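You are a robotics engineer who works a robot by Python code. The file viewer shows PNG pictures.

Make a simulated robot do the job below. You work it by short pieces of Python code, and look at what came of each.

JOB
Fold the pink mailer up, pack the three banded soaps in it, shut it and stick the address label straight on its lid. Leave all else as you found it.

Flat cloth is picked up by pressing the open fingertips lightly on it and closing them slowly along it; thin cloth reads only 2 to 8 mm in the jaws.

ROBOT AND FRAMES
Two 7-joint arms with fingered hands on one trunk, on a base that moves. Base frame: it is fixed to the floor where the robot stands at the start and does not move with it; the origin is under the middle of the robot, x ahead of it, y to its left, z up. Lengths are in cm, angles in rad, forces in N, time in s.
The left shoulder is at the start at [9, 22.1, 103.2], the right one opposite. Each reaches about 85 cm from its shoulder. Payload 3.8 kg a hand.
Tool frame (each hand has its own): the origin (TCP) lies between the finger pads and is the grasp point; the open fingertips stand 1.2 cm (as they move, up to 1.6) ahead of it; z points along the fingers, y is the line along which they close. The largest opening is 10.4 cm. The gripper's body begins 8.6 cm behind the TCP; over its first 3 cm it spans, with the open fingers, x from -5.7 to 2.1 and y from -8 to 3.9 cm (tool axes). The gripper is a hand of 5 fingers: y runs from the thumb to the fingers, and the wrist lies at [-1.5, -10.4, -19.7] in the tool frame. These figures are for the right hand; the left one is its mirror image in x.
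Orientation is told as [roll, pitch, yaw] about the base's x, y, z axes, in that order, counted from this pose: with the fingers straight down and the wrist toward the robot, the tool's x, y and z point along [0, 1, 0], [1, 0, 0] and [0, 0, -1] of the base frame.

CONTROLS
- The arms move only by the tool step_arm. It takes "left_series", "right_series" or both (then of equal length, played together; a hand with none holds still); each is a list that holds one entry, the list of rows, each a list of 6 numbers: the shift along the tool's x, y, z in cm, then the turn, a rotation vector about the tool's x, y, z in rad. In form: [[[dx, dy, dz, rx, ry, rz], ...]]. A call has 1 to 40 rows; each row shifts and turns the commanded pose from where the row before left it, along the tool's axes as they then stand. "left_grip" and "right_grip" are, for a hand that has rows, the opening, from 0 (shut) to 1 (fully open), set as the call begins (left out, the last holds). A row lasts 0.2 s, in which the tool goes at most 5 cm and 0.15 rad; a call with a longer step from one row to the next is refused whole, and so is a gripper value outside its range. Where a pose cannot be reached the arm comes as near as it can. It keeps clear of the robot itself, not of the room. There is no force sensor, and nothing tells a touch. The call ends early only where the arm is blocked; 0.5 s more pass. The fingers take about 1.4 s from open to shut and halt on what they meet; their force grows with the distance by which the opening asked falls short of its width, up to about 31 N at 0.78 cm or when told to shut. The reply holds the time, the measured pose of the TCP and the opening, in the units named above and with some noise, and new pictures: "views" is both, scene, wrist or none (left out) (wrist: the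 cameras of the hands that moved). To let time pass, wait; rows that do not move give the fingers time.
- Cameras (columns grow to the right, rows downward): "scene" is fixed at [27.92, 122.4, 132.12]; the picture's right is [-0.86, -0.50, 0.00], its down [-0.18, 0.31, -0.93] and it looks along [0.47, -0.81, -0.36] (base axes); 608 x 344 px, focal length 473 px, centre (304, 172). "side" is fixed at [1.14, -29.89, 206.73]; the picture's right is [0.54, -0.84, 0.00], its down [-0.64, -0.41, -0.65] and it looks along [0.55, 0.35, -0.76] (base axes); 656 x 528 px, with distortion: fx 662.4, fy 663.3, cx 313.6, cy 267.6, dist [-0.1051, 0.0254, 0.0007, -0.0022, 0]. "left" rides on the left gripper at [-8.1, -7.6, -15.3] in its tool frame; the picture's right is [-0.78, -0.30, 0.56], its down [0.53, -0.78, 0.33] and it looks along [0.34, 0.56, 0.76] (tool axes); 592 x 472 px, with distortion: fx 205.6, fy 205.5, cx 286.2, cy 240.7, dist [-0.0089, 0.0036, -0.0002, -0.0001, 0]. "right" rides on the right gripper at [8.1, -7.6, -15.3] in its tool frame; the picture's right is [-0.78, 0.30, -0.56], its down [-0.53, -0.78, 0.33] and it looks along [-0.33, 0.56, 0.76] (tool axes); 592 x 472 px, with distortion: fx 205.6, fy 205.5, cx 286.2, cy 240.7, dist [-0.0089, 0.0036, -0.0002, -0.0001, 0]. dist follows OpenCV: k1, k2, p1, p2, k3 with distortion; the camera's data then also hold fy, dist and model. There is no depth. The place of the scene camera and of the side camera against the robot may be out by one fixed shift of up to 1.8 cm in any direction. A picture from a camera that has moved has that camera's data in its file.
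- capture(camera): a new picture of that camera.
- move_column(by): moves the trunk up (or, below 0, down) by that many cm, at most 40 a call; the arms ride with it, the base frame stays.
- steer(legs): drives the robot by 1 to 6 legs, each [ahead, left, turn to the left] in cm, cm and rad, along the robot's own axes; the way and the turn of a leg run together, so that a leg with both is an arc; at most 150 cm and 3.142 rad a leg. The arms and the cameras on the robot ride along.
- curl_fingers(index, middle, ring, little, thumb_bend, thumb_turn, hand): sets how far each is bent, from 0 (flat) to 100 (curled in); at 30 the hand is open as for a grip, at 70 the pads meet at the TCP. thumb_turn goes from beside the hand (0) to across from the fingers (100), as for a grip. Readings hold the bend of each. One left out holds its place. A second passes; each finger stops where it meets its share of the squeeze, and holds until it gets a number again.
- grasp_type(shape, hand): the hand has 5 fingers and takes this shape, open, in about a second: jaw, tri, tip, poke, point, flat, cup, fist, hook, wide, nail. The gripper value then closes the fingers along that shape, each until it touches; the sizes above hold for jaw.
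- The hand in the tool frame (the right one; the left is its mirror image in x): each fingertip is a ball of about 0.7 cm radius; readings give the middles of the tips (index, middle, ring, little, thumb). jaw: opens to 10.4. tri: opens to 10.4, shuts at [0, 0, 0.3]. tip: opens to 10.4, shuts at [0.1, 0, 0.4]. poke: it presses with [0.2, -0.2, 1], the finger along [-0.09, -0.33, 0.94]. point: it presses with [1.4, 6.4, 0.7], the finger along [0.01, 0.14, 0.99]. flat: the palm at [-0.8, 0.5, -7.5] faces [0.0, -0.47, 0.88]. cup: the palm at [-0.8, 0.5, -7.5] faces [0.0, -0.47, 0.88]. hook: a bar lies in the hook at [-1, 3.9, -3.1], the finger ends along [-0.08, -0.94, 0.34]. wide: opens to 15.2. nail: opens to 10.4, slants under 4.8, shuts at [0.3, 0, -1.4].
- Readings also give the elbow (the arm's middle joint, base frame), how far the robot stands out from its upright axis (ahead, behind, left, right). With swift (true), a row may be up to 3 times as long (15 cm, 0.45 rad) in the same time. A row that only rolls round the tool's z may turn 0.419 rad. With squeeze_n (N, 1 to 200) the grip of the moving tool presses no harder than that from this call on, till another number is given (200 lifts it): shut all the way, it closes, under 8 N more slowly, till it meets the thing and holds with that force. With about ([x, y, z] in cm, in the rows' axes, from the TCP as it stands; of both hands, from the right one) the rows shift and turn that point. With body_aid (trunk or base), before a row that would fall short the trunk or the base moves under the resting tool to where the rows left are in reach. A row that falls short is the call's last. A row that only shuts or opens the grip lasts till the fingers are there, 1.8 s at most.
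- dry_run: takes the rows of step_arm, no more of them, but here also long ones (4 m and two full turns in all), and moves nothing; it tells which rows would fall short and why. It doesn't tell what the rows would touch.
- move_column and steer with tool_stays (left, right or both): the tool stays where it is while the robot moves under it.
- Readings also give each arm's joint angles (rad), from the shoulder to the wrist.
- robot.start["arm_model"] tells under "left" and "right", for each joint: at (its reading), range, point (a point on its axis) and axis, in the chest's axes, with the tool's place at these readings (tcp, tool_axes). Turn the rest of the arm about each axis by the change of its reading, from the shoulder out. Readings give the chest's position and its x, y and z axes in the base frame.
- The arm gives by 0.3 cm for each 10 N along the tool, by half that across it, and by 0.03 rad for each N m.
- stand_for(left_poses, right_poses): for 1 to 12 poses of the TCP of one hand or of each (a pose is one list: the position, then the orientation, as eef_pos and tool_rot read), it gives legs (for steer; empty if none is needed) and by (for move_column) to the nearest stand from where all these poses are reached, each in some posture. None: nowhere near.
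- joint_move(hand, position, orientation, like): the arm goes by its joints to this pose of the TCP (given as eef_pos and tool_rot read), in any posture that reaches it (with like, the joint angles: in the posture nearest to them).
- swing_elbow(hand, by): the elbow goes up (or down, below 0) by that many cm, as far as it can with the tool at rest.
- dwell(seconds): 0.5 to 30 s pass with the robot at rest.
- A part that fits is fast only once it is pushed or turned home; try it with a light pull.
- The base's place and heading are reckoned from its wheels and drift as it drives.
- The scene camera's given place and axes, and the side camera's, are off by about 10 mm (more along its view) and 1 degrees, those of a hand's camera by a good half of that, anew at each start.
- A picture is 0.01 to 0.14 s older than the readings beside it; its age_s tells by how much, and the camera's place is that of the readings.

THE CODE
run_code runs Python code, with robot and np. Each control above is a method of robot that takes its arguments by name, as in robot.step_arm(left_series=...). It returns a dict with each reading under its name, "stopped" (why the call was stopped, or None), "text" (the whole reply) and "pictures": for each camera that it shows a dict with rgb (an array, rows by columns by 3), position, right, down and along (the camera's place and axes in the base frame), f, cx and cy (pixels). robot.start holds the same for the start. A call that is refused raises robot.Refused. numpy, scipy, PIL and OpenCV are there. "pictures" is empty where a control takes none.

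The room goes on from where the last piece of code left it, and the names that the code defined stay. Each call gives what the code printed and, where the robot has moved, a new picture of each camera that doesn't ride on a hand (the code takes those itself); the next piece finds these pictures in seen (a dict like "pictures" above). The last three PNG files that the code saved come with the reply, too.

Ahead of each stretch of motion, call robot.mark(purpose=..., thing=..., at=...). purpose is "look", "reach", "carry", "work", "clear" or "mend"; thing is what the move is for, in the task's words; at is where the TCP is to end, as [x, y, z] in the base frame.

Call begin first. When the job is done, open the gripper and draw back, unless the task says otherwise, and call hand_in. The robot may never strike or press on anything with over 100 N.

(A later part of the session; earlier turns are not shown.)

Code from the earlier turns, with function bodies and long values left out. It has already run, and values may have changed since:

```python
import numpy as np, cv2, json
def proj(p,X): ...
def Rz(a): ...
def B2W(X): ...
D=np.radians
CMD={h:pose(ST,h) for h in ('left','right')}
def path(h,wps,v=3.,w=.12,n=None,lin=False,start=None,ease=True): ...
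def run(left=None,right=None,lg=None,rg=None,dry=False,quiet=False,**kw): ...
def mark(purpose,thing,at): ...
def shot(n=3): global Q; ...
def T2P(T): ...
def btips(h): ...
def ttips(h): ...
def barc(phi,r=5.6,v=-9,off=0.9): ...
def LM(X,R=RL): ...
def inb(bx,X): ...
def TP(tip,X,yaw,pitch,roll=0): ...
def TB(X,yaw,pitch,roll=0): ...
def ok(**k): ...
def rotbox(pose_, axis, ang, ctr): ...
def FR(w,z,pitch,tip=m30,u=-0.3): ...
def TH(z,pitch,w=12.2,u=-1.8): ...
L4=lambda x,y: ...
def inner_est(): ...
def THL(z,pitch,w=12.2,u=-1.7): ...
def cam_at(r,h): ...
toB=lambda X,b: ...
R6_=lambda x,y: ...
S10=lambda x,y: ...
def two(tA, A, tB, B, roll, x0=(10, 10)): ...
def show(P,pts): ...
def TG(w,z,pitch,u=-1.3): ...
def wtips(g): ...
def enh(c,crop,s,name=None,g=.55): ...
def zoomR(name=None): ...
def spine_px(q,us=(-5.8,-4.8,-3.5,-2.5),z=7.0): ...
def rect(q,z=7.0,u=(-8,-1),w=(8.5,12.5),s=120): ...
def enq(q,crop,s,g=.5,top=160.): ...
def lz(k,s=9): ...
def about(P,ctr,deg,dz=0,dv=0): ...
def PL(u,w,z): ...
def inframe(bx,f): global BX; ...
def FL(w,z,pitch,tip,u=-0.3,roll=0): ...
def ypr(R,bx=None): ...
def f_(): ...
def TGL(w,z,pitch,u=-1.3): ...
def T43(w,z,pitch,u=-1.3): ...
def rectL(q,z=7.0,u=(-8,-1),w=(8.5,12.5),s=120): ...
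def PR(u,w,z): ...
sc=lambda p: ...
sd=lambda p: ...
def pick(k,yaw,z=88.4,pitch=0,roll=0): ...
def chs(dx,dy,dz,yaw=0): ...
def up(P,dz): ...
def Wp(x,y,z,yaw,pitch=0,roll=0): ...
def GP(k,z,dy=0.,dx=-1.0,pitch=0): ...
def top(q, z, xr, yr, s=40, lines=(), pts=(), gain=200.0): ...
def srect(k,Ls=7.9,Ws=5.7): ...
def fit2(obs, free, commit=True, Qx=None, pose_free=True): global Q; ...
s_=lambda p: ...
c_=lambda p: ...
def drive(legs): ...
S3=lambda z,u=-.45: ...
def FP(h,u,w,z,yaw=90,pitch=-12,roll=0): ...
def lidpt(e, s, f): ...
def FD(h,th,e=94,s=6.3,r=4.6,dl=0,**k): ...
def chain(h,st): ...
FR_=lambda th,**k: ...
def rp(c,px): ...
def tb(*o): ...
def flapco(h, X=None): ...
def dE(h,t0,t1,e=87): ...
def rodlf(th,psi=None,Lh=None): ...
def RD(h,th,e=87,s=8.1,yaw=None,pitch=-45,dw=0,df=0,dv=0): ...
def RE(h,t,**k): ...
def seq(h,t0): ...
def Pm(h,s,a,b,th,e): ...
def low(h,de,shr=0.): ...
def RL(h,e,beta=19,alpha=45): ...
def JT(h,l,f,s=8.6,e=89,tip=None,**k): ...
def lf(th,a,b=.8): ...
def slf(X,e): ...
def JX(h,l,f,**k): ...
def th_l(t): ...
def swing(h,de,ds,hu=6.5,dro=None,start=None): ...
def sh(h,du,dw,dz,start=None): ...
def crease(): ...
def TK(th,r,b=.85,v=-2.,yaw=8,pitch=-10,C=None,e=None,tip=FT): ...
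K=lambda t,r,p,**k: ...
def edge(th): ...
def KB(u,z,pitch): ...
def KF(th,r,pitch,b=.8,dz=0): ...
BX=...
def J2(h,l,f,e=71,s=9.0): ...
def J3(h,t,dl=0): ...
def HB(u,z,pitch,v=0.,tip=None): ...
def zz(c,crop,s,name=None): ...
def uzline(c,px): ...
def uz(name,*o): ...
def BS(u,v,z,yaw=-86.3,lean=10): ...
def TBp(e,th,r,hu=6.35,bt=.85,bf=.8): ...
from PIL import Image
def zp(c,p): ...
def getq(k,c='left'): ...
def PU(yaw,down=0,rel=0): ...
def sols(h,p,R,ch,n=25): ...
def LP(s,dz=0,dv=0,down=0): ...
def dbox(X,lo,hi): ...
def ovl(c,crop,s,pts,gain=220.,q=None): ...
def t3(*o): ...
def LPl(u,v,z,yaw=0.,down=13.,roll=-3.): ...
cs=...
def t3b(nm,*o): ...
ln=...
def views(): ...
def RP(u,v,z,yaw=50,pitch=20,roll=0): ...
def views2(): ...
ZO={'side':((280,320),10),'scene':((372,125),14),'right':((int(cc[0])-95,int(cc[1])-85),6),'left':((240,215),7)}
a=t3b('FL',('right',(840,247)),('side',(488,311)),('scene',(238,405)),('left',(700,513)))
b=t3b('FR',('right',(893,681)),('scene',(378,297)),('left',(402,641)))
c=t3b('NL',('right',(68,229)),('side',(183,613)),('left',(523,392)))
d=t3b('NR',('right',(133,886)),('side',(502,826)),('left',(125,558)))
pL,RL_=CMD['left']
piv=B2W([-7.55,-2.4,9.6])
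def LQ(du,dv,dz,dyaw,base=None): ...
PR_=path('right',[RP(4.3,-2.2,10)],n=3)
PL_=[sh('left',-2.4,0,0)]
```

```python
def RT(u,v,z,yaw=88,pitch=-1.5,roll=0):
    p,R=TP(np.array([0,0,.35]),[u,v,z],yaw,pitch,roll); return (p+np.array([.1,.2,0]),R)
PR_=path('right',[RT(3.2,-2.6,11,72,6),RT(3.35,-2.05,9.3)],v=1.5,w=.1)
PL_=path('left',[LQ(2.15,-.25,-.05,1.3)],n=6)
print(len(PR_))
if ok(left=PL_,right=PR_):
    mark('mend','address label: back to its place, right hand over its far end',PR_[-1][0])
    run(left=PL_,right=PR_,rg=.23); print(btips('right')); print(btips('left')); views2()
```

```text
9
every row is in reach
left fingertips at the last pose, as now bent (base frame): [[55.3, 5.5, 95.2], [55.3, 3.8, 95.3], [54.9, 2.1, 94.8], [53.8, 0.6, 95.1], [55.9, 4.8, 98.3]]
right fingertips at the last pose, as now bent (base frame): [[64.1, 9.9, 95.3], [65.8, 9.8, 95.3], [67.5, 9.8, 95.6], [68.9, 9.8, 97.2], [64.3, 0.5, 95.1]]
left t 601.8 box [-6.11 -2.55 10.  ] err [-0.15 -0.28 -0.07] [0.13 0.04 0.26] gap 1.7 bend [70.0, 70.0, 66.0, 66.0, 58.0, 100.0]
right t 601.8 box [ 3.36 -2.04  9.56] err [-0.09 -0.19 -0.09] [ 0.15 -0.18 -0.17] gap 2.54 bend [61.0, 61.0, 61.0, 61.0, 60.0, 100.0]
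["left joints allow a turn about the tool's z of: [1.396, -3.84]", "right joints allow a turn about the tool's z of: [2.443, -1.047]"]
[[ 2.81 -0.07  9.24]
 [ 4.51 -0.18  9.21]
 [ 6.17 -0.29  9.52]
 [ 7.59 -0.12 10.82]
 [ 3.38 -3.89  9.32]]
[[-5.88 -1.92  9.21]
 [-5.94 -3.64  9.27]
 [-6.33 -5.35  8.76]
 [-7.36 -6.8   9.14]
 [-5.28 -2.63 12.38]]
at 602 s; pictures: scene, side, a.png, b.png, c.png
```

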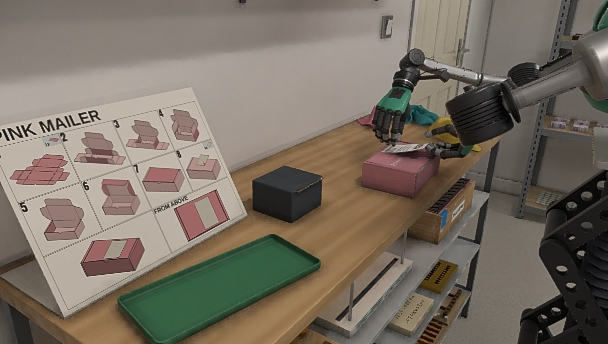

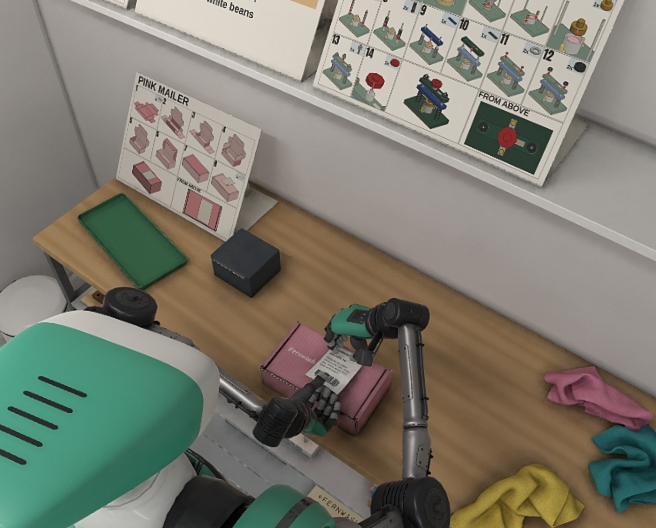

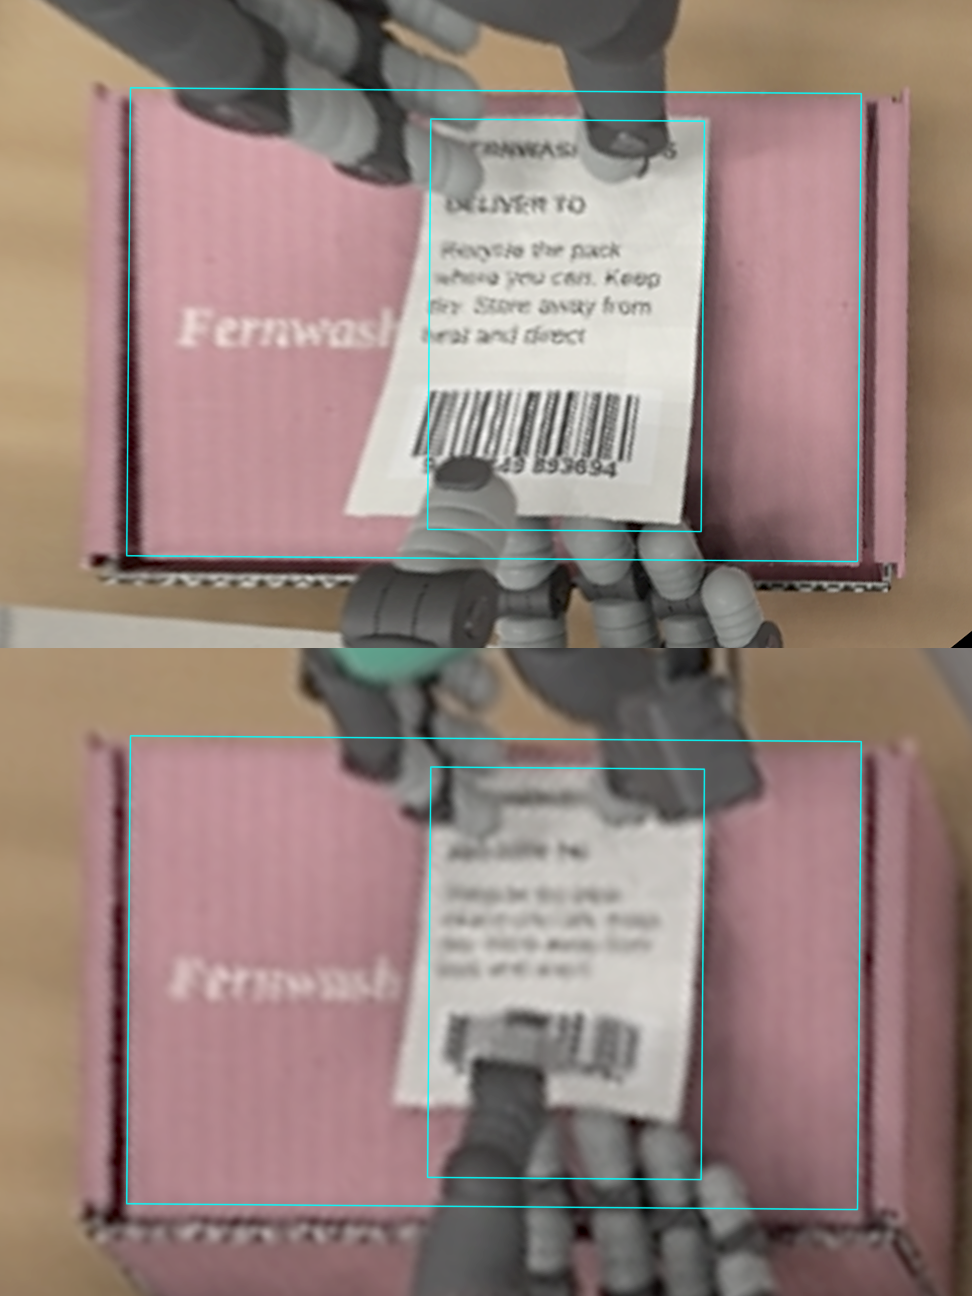

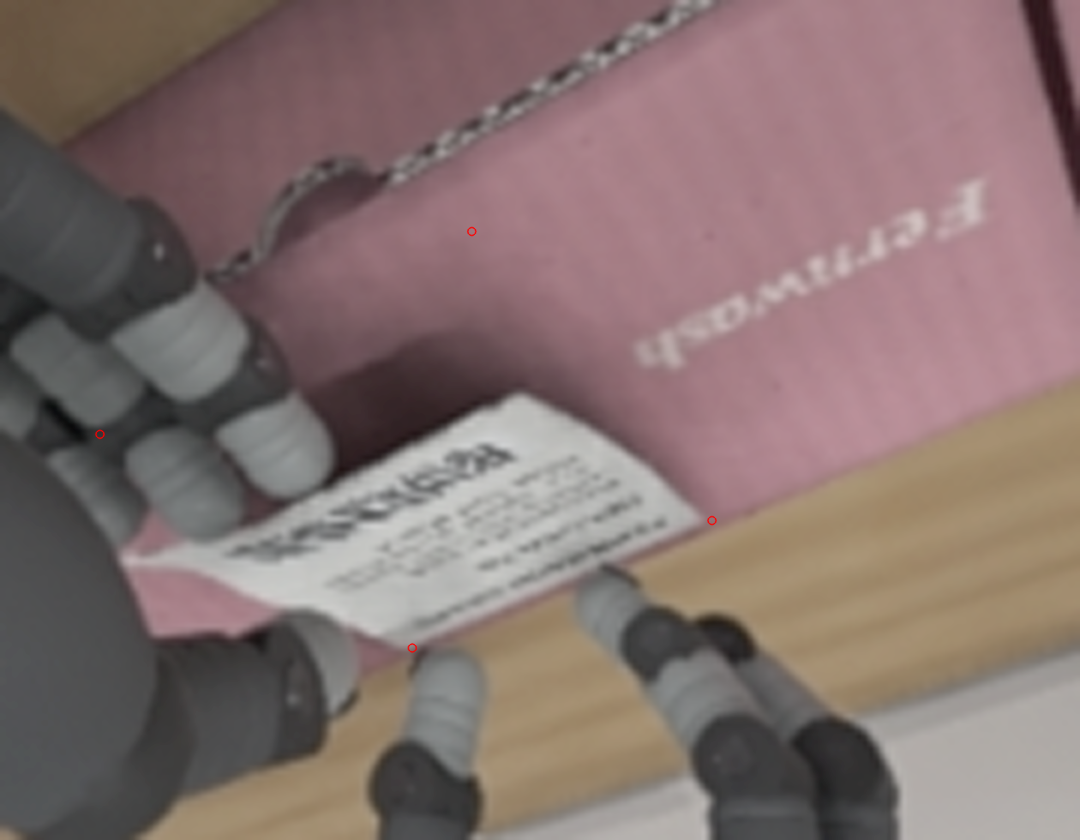

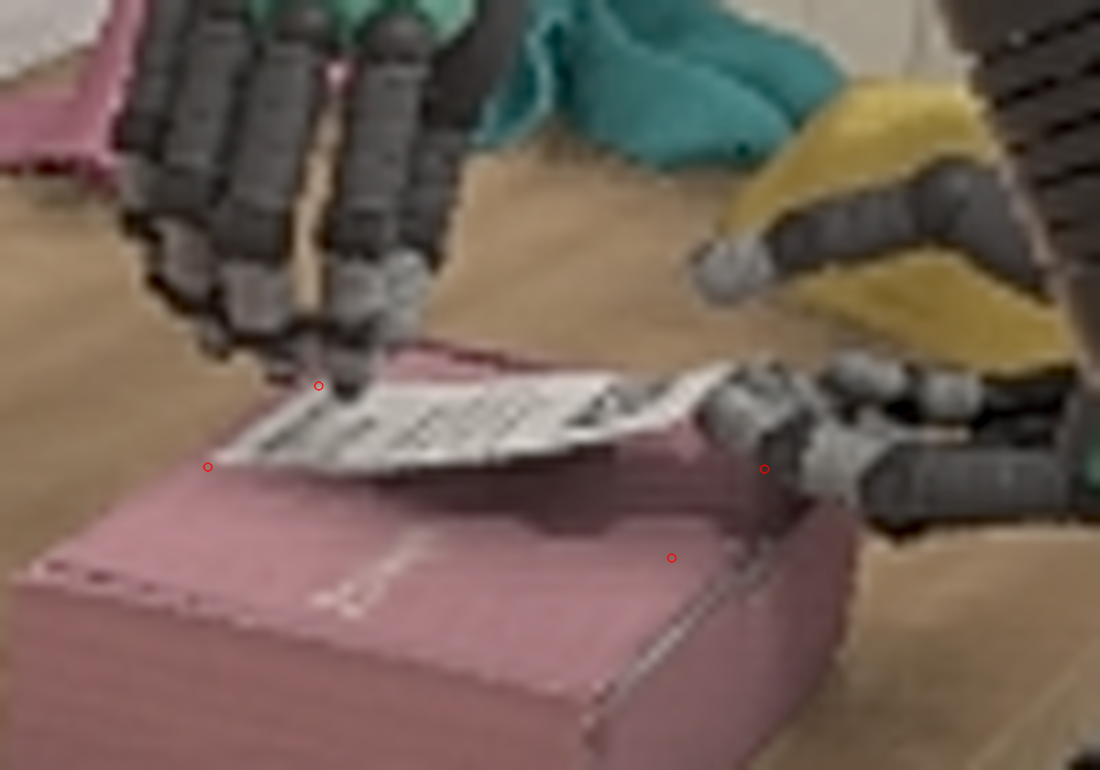

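```python
PR_=path('right',[RT(3.3,-2.05,7.75,88,-3.5),RT(3.3,-2.05,7.05,88,-3.5)],n=5)+[RT(3.3,-2.05,7.05,88,-3.5)]*2
if ok(right=PR_):
    mark('work','address label: press its far end on',PR_[-1][0])
    run(right=PR_); print(btips('right')); views2()
```

```text
every row is in reach
right fingertips at the last pose, as now bent (base frame): [[63.9, 7.2, 93.0], [65.6, 7.1, 93.0], [67.2, 7.0, 93.3], [68.7, 7.1, 94.6], [64.4, 3.3, 93.0]]
right t 603.5 box [ 3.41 -2.05  8.06] err [ 0.01 -0.18  0.66] [-0.19 -0.28 -0.19] gap 2.48 bend [61.0, 61.0, 61.0, 61.0, 61.0, 100.0]
["right joints allow a turn about the tool's z of: [2.094, -1.047]"]
[[ 2.86 -0.07  7.8 ]
 [ 4.57 -0.18  7.77]
 [ 6.22 -0.3   8.08]
 [ 7.64 -0.17  9.39]
 [ 3.35 -3.91  7.63]]
at 604 s; pictures: scene, side, a.png, b.png, c.png
```

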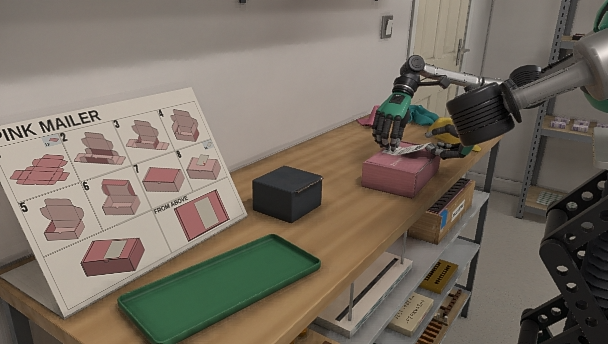

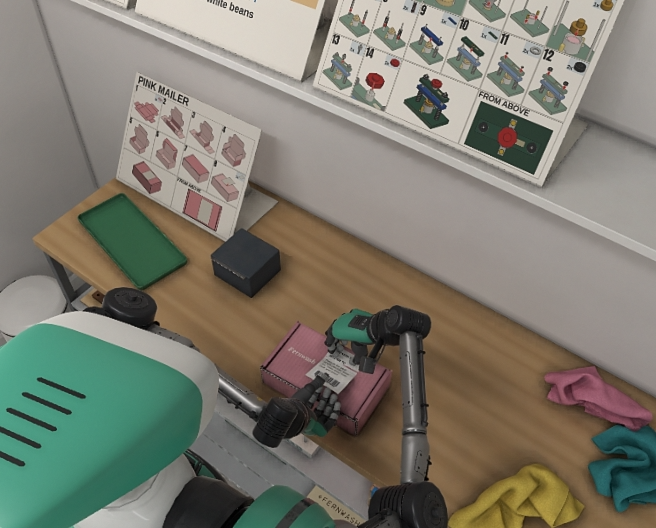

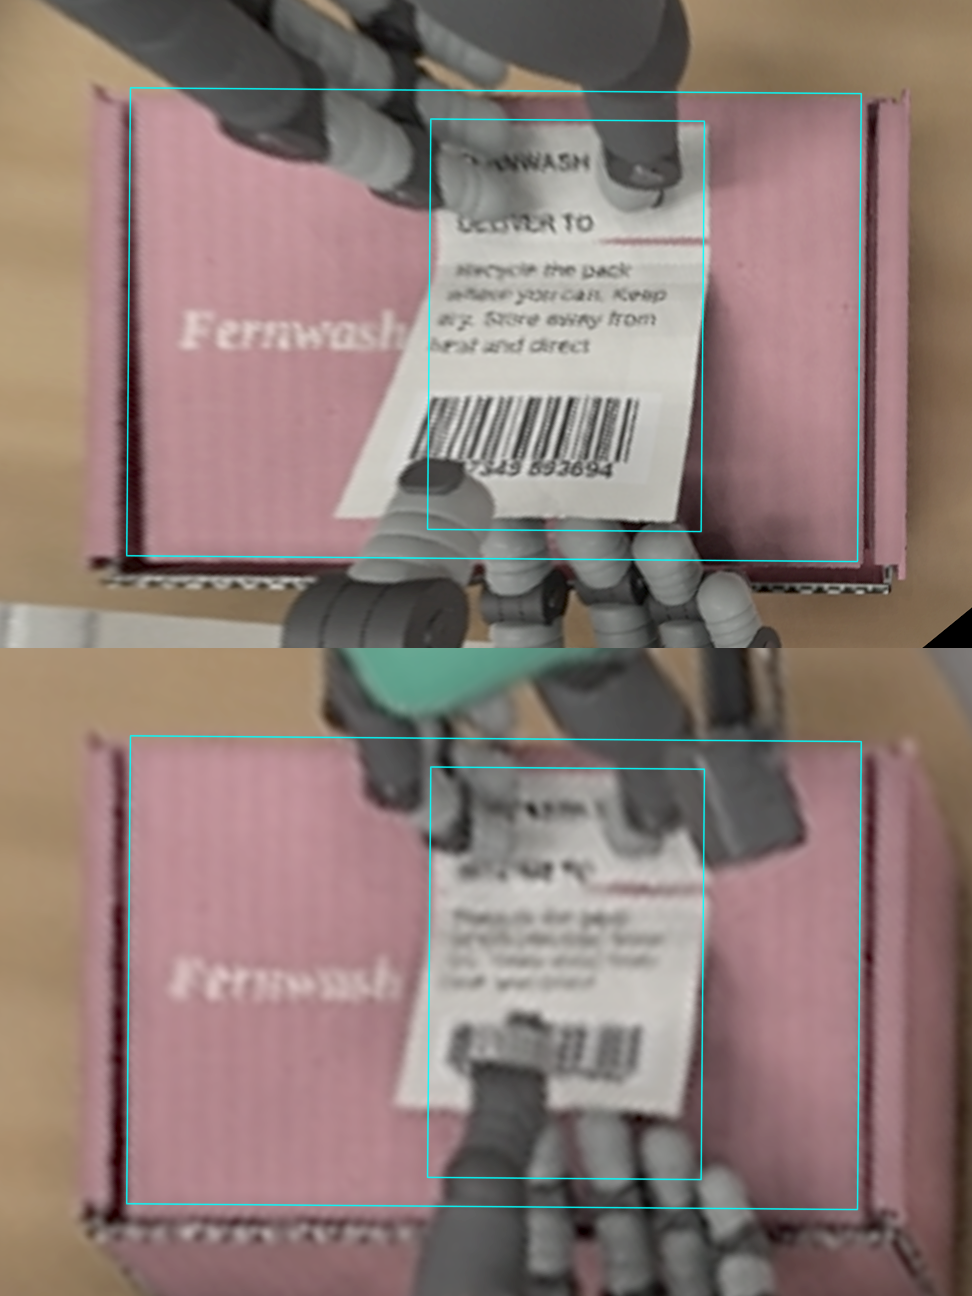

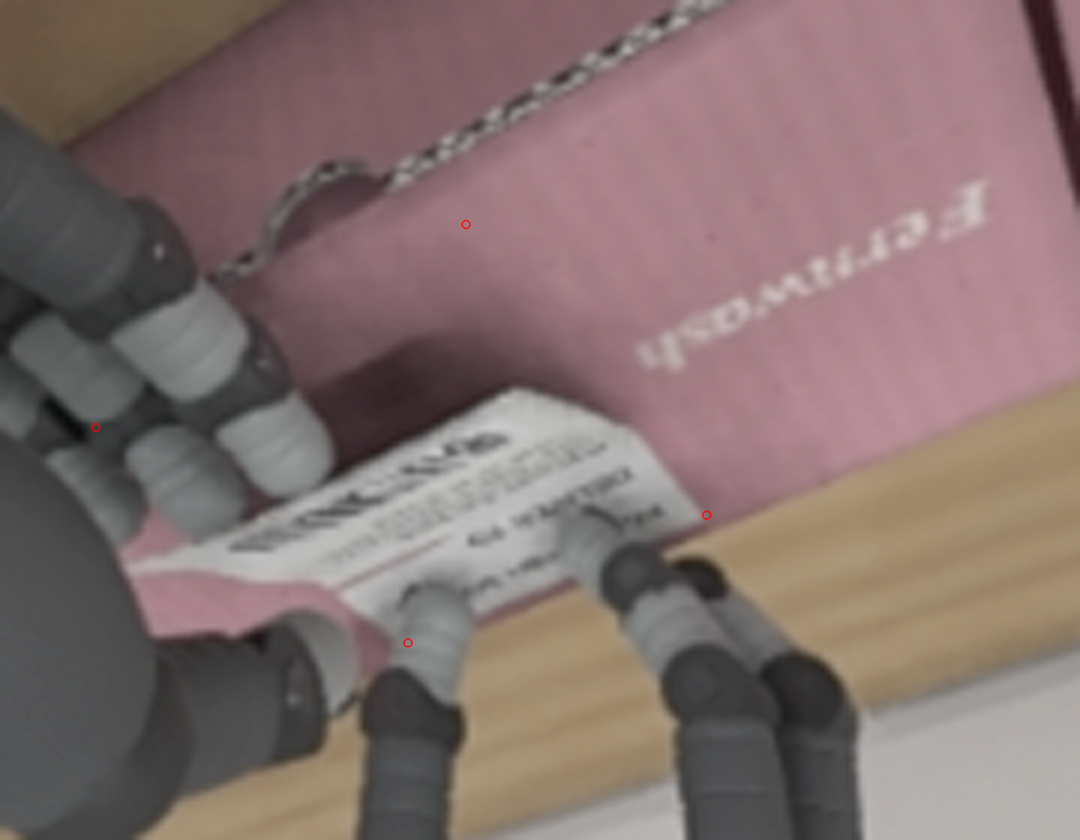

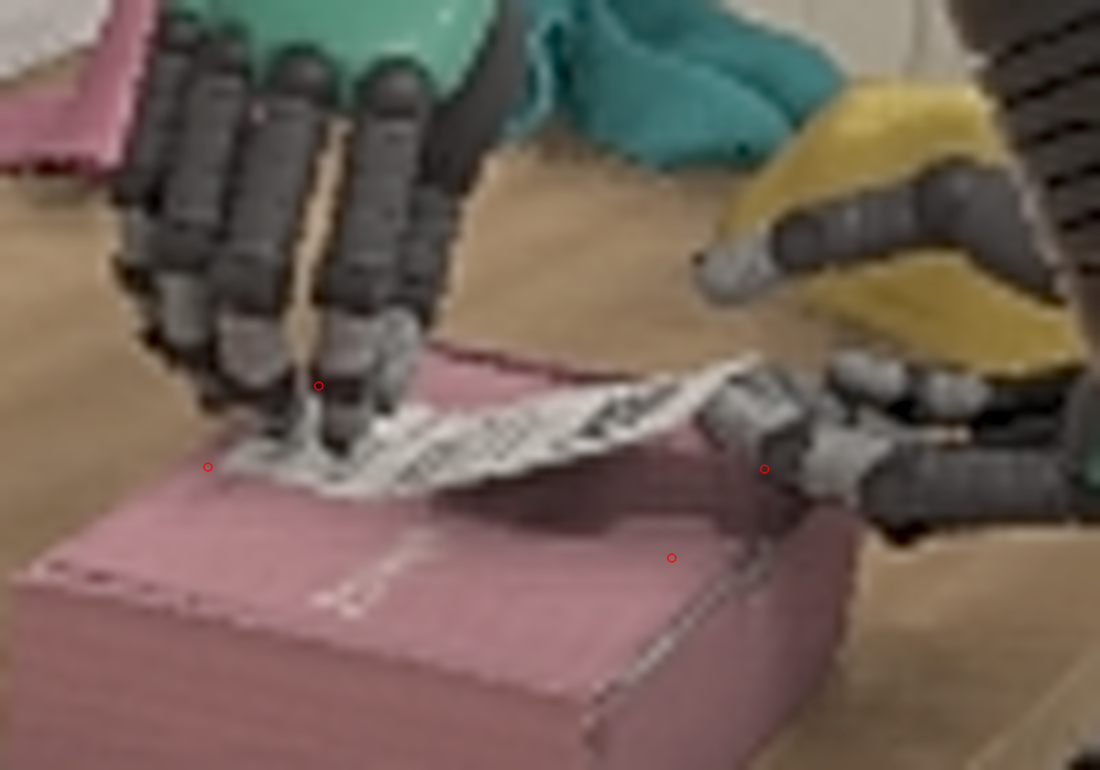

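```python
PL_=path('left',[sh('left',-1.1,0,0)],n=3)
if ok(left=PL_):
    mark('clear','address label: fingertips off its near edge',PL_[-1][0])
    run(left=PL_); print(btips('left'),btips('right')); views2()
```

```text
every row is in reach
left fingertips at the last pose, as now bent (base frame): [[54.2, 5.5, 95.2], [54.2, 3.8, 95.2], [53.8, 2.1, 94.8], [52.6, 0.6, 95.1], [54.8, 4.9, 98.4]]
left t 605.0 box [-7.09 -2.47  9.98] err [-0.02 -0.2  -0.09] [0.13 0.04 0.26] gap 1.81 bend [70.0, 70.0, 66.0, 66.0, 58.0, 100.0]
["left joints allow a turn about the tool's z of: [1.396, -3.84]"]
[[-6.85 -1.83  9.19]
 [-6.86 -3.64  9.22]
 [-7.3  -5.27  8.74]
 [-8.33 -6.72  9.12]
 [-6.25 -2.55 12.36]] [[ 2.84  0.01  7.79]
 [ 4.55 -0.1   7.76]
 [ 6.2  -0.22  8.07]
 [ 7.62 -0.09  9.38]
 [ 3.33 -3.83  7.62]]
at 605 s; pictures: scene, side, a.png, b.png, c.png
```

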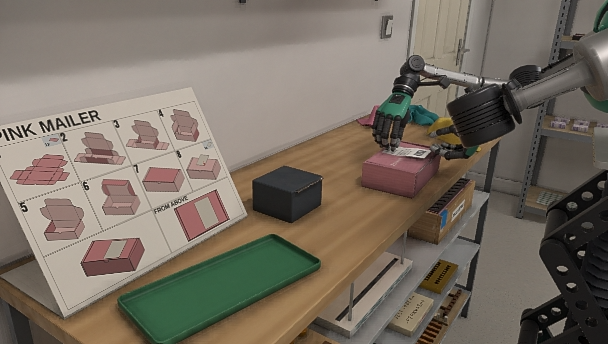

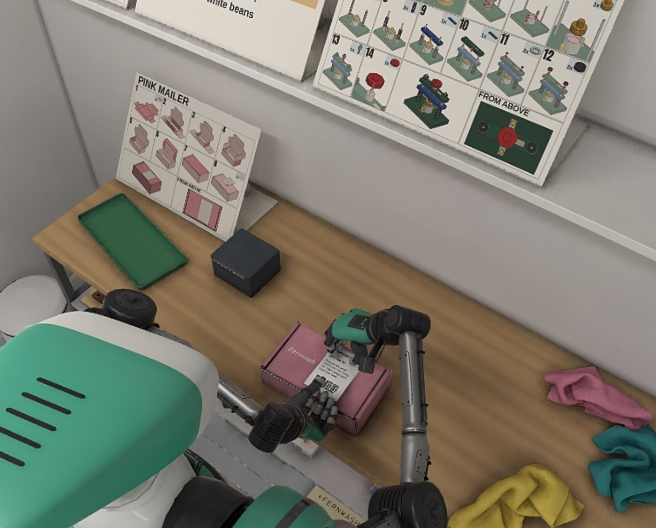

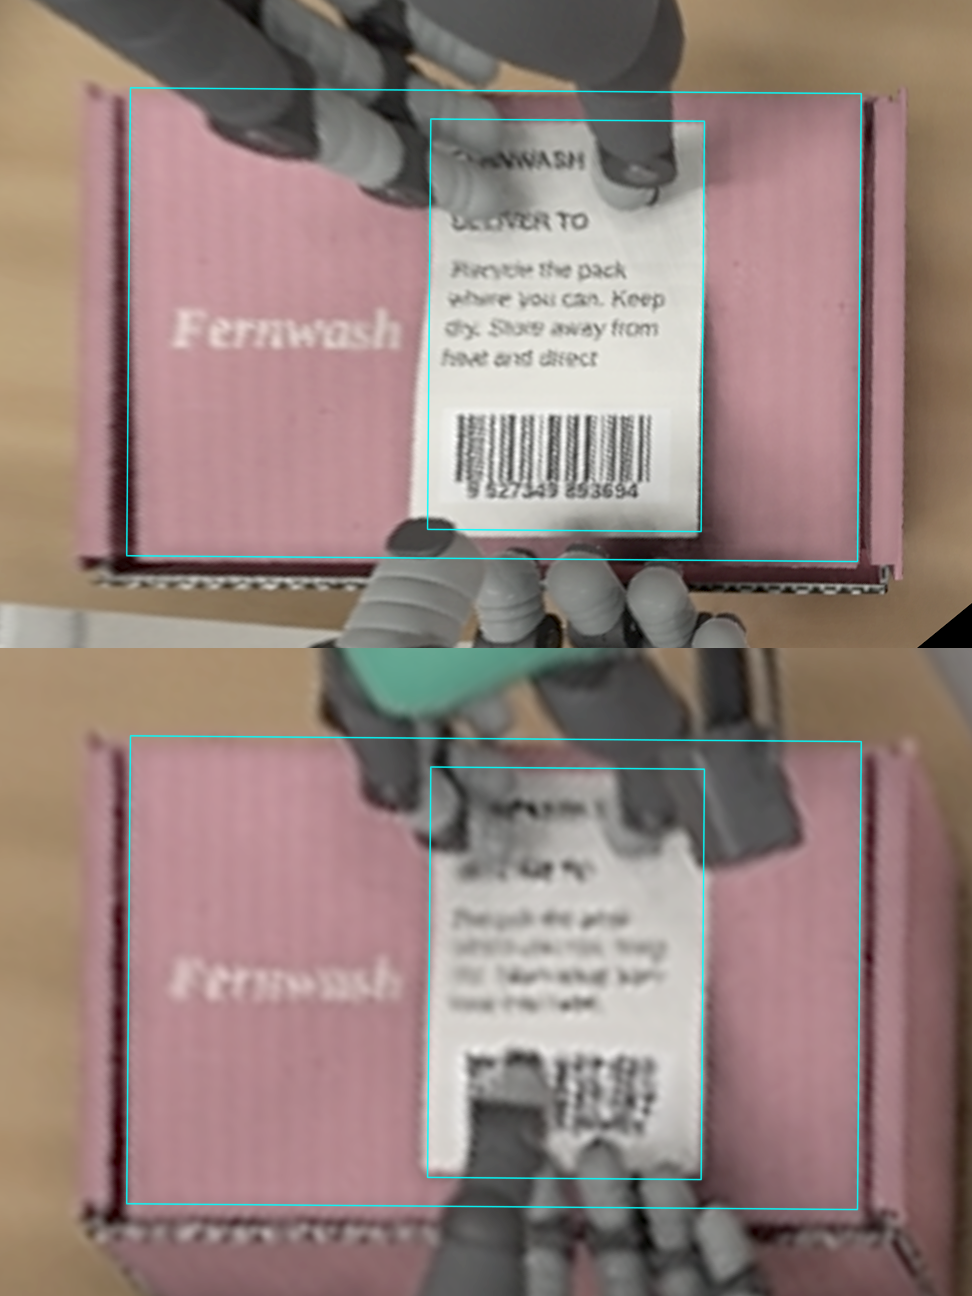

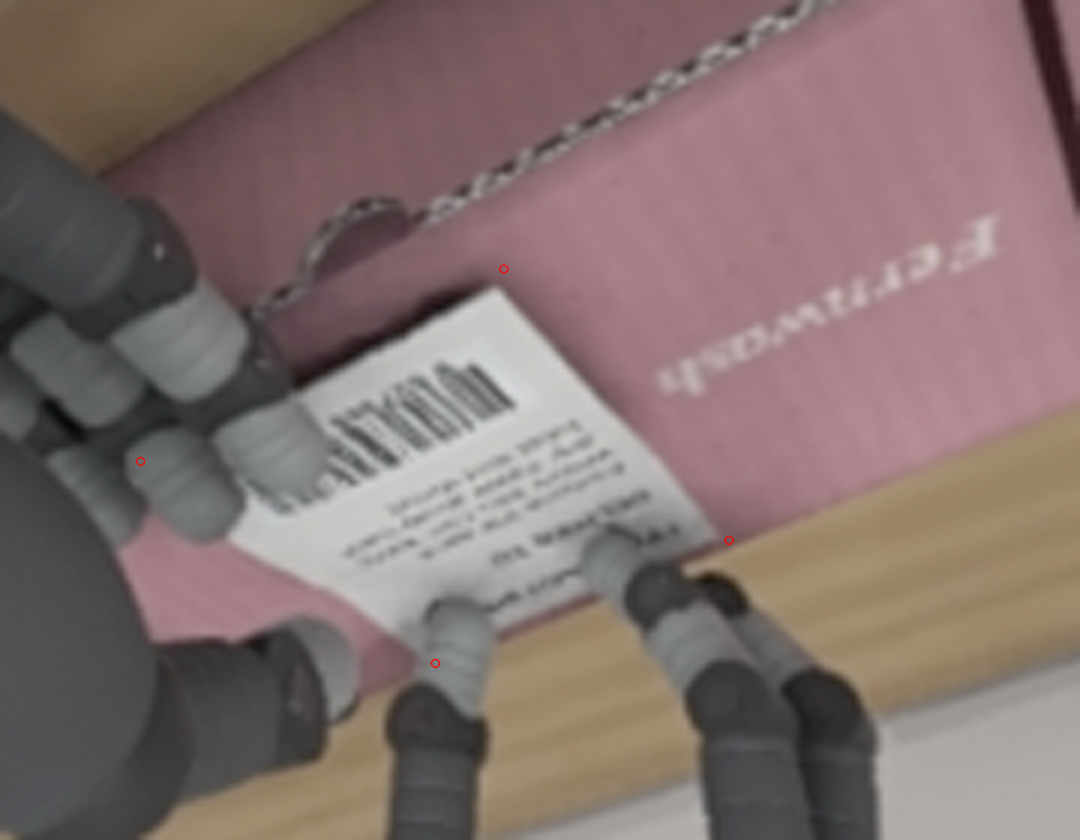

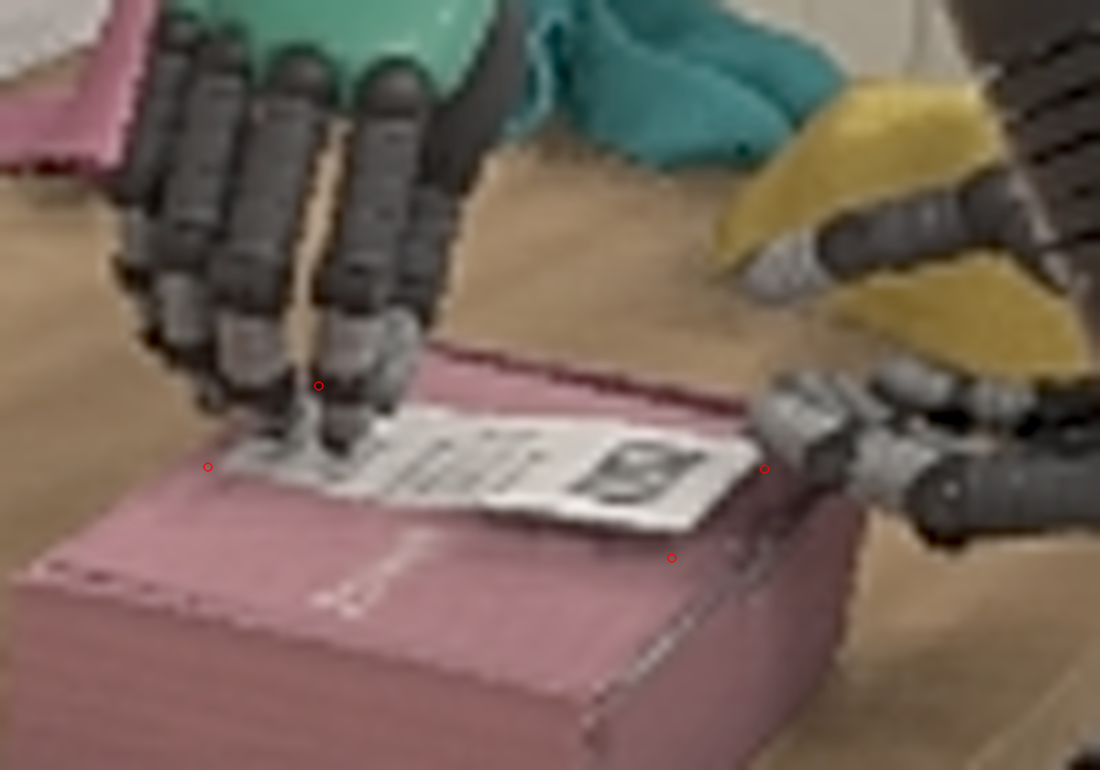

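```python
WL=[sh('left',-1.6,1.5,1.2),(np.array([53.5,14,100.]),PU(0,12)),(np.array([57.5,24,101.5]),PU(0,9)),(np.array([60,31,102.]),PU(0,8))]
PL_=path('left',WL,v=3,w=.08)
PR_=path('right',[RT(3.2,-2.1,8.6,88,-2.5),RT(1.5,-2.1,9.2,88,-2.5),RT(-.3,-2.1,8.8,88,-2.5)],n=7)
PR_=[CMD['right']]*2+PR_
print(len(PL_))
if ok(left=PL_,right=PR_):
    mark('reach','address label: its middle, to press it on',PR_[-1][0])
    run(left=PL_,right=PR_); print(btips('right'))
    def views3():
        shot(4)
        Image.fromarray(np.vstack([top(Q['right'],85.96+6.8,(52,70),(-6,21),36,ln,gain=210),top(Q['side'],85.96+6.8,(52,70),(-6,21),36,ln,gain=230)])).save('a.png')
        cc=proj(Q['right'],np.array([B2W([0,-2,7])]))[0]; x,y=int(cc[0])-95,int(cc[1])-80
        Image.fromarray(ovl('right',(x,y,x+190,y+160),6,cs,gain=255)).save('b.png')
        Image.fromarray(ovl('scene',(362,120,452,180),12,cs,gain=255)).save('c.png')
    views3()
```

```text
11
every row is in reach
left fingertips at the last pose, as now bent (base frame): [[60.2, 31.4, 101.3], [60.1, 29.7, 101.3], [59.7, 28.1, 100.7], [58.5, 26.6, 100.8], [60.5, 30.6, 104.5]]
right fingertips at the last pose, as now bent (base frame): [[60.3, 7.1, 94.7], [62.0, 7.1, 94.7], [63.6, 7.0, 95.0], [65.1, 7.1, 96.3], [60.8, 3.3, 94.7]]
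left t 608.3 box [-1.42 23.39 16.07] err [-0.09 -0.31  0.03] [ 0.23  0.06 -0.05] gap 1.81 bend [70.0, 70.0, 66.0, 66.0, 58.0, 100.0]
right t 608.3 box [-0.25 -2.18  9.12] err [-0.05 -0.27 -0.03] [ 0.25 -0.07 -0.11] gap 2.6 bend [61.0, 61.0, 61.0, 61.0, 60.0, 100.0]
["left joints allow a turn about the tool's z of: [1.745, -0.873]", "right joints allow a turn about the tool's z of: [2.443, -2.269]"]
[[-0.8  -0.21  8.84]
 [ 0.9  -0.31  8.8 ]
 [ 2.56 -0.42  9.11]
 [ 3.98 -0.28 10.41]
 [-0.32 -4.2   8.78]]
at 608 s; pictures: scene, side, a.png, b.png, c.png
```

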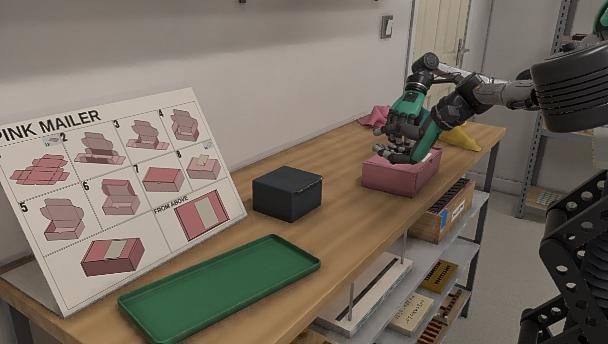

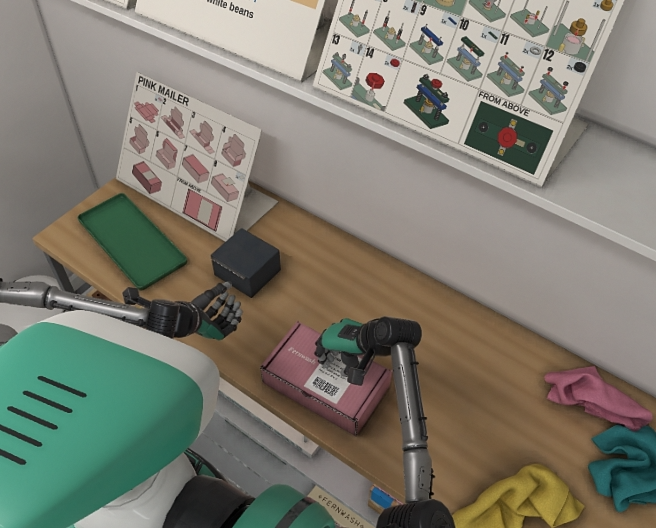

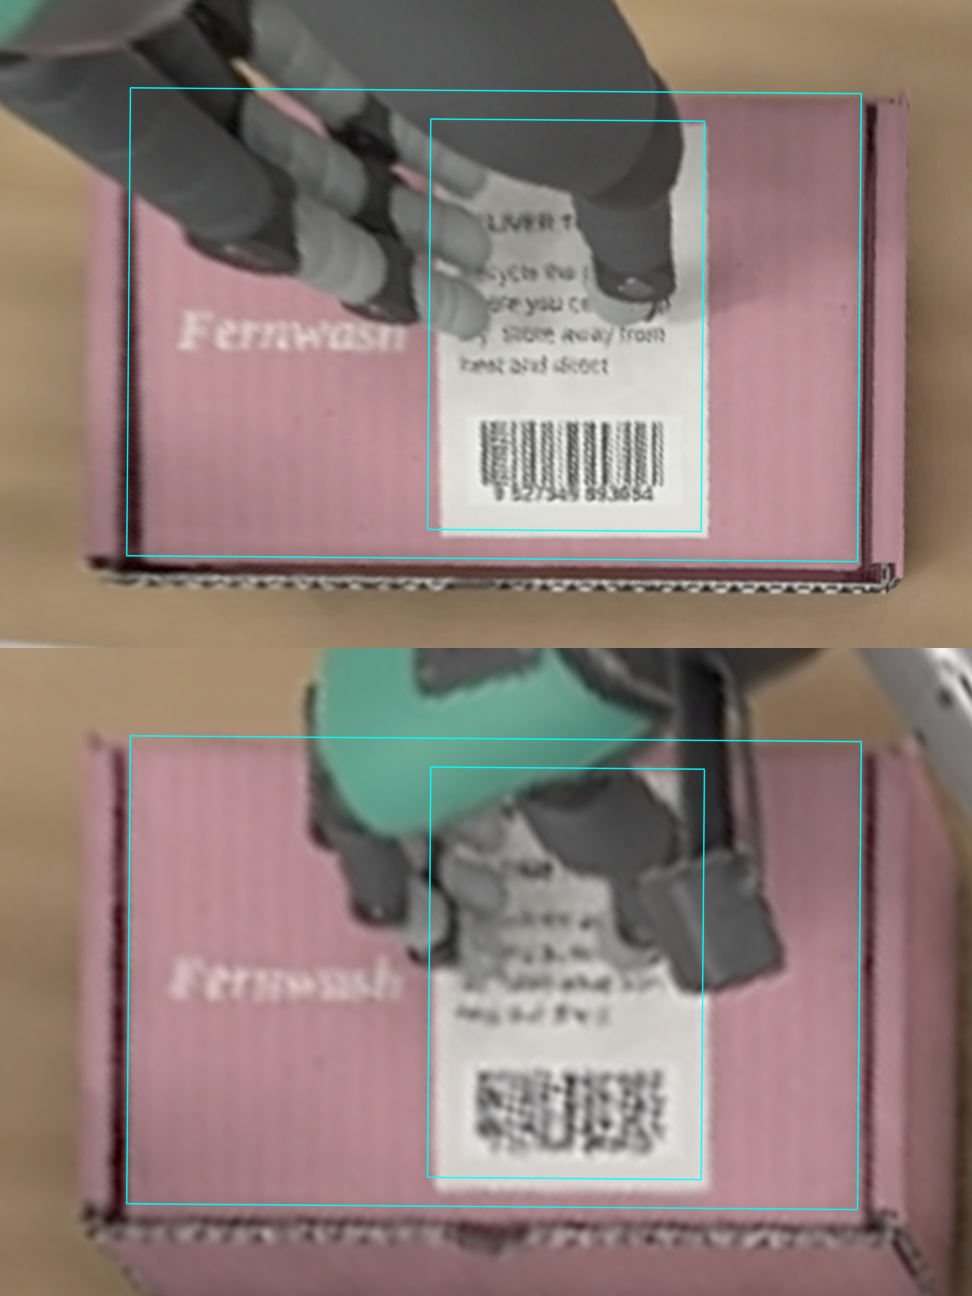

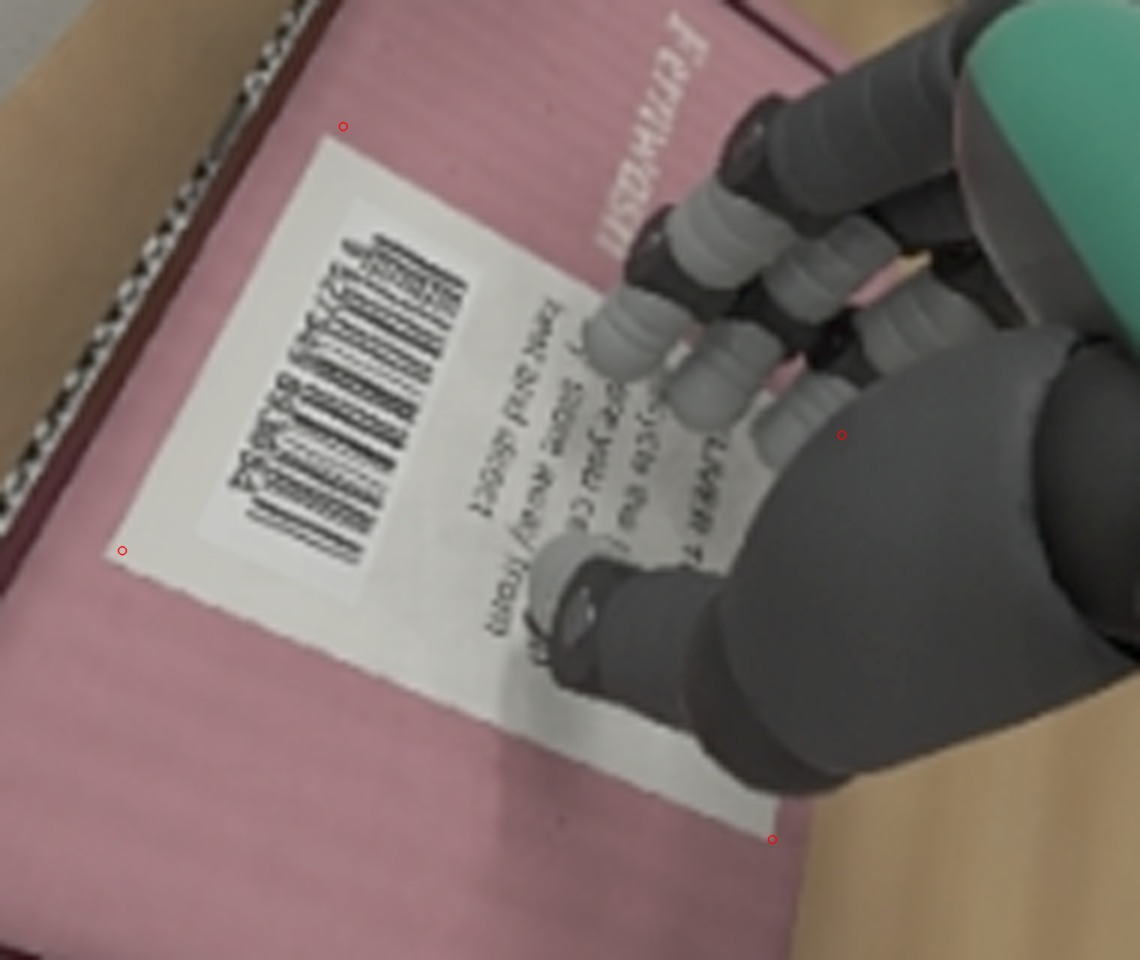

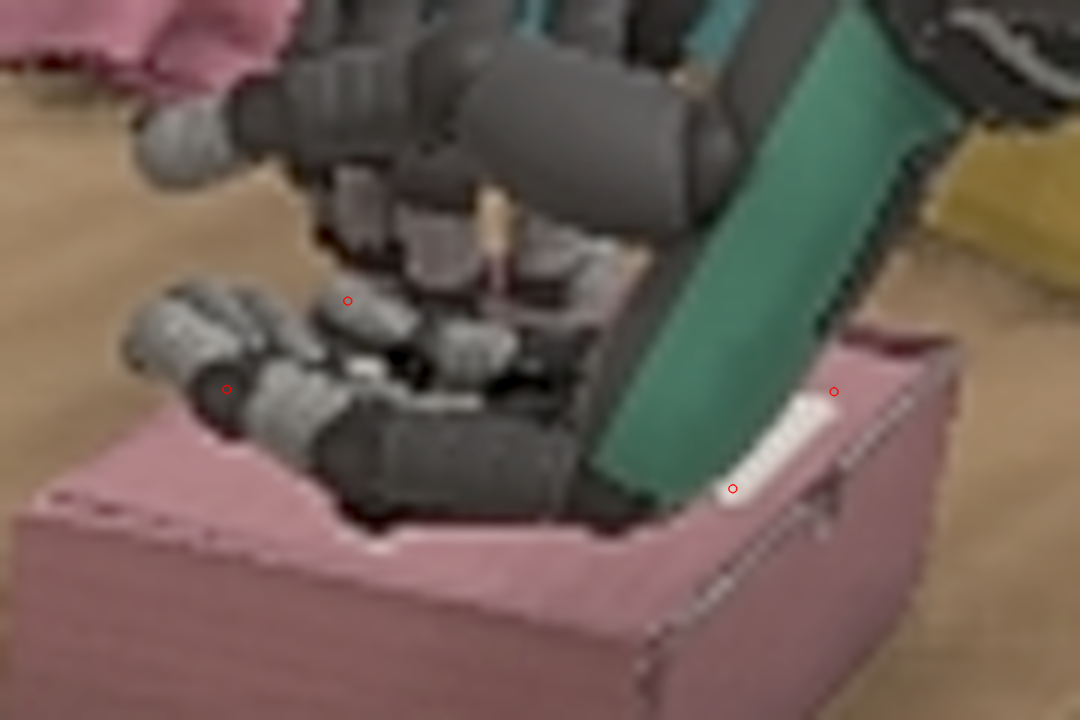

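```python
def dab(u,z,v=-2.15,hold=2):
    return path('right',[RT(u,v,z+.75,88,-2.5),RT(u,v,z,88,-2.5)],n=3)+[RT(u,v,z,88,-2.5)]*hold
PR_=dab(-.35,7.1)
if ok(right=PR_):
    mark('work','address label: press its middle on',PR_[-1][0])
    run(right=PR_); print(btips('right')); views3()
```

```text
every row is in reach
right fingertips at the last pose, as now bent (base frame): [[60.3, 7.1, 93.0], [62.0, 7.0, 93.0], [63.6, 6.9, 93.3], [65.1, 7.0, 94.6], [60.7, 3.2, 92.9]]
right t 609.7 box [-0.28 -2.1   8.01] err [-0.03 -0.14  0.56] [-0.04 -0.17 -0.12] gap 2.39 bend [61.0, 61.0, 61.0, 61.0, 61.0, 100.0]
["right joints allow a turn about the tool's z of: [2.618, -2.094]"]
[[-0.83 -0.13  7.72]
 [ 0.87 -0.23  7.69]
 [ 2.53 -0.34  8.  ]
 [ 3.95 -0.19  9.3 ]
 [-0.35 -4.12  7.68]]
at 610 s; pictures: scene, side, a.png, b.png, c.png
```

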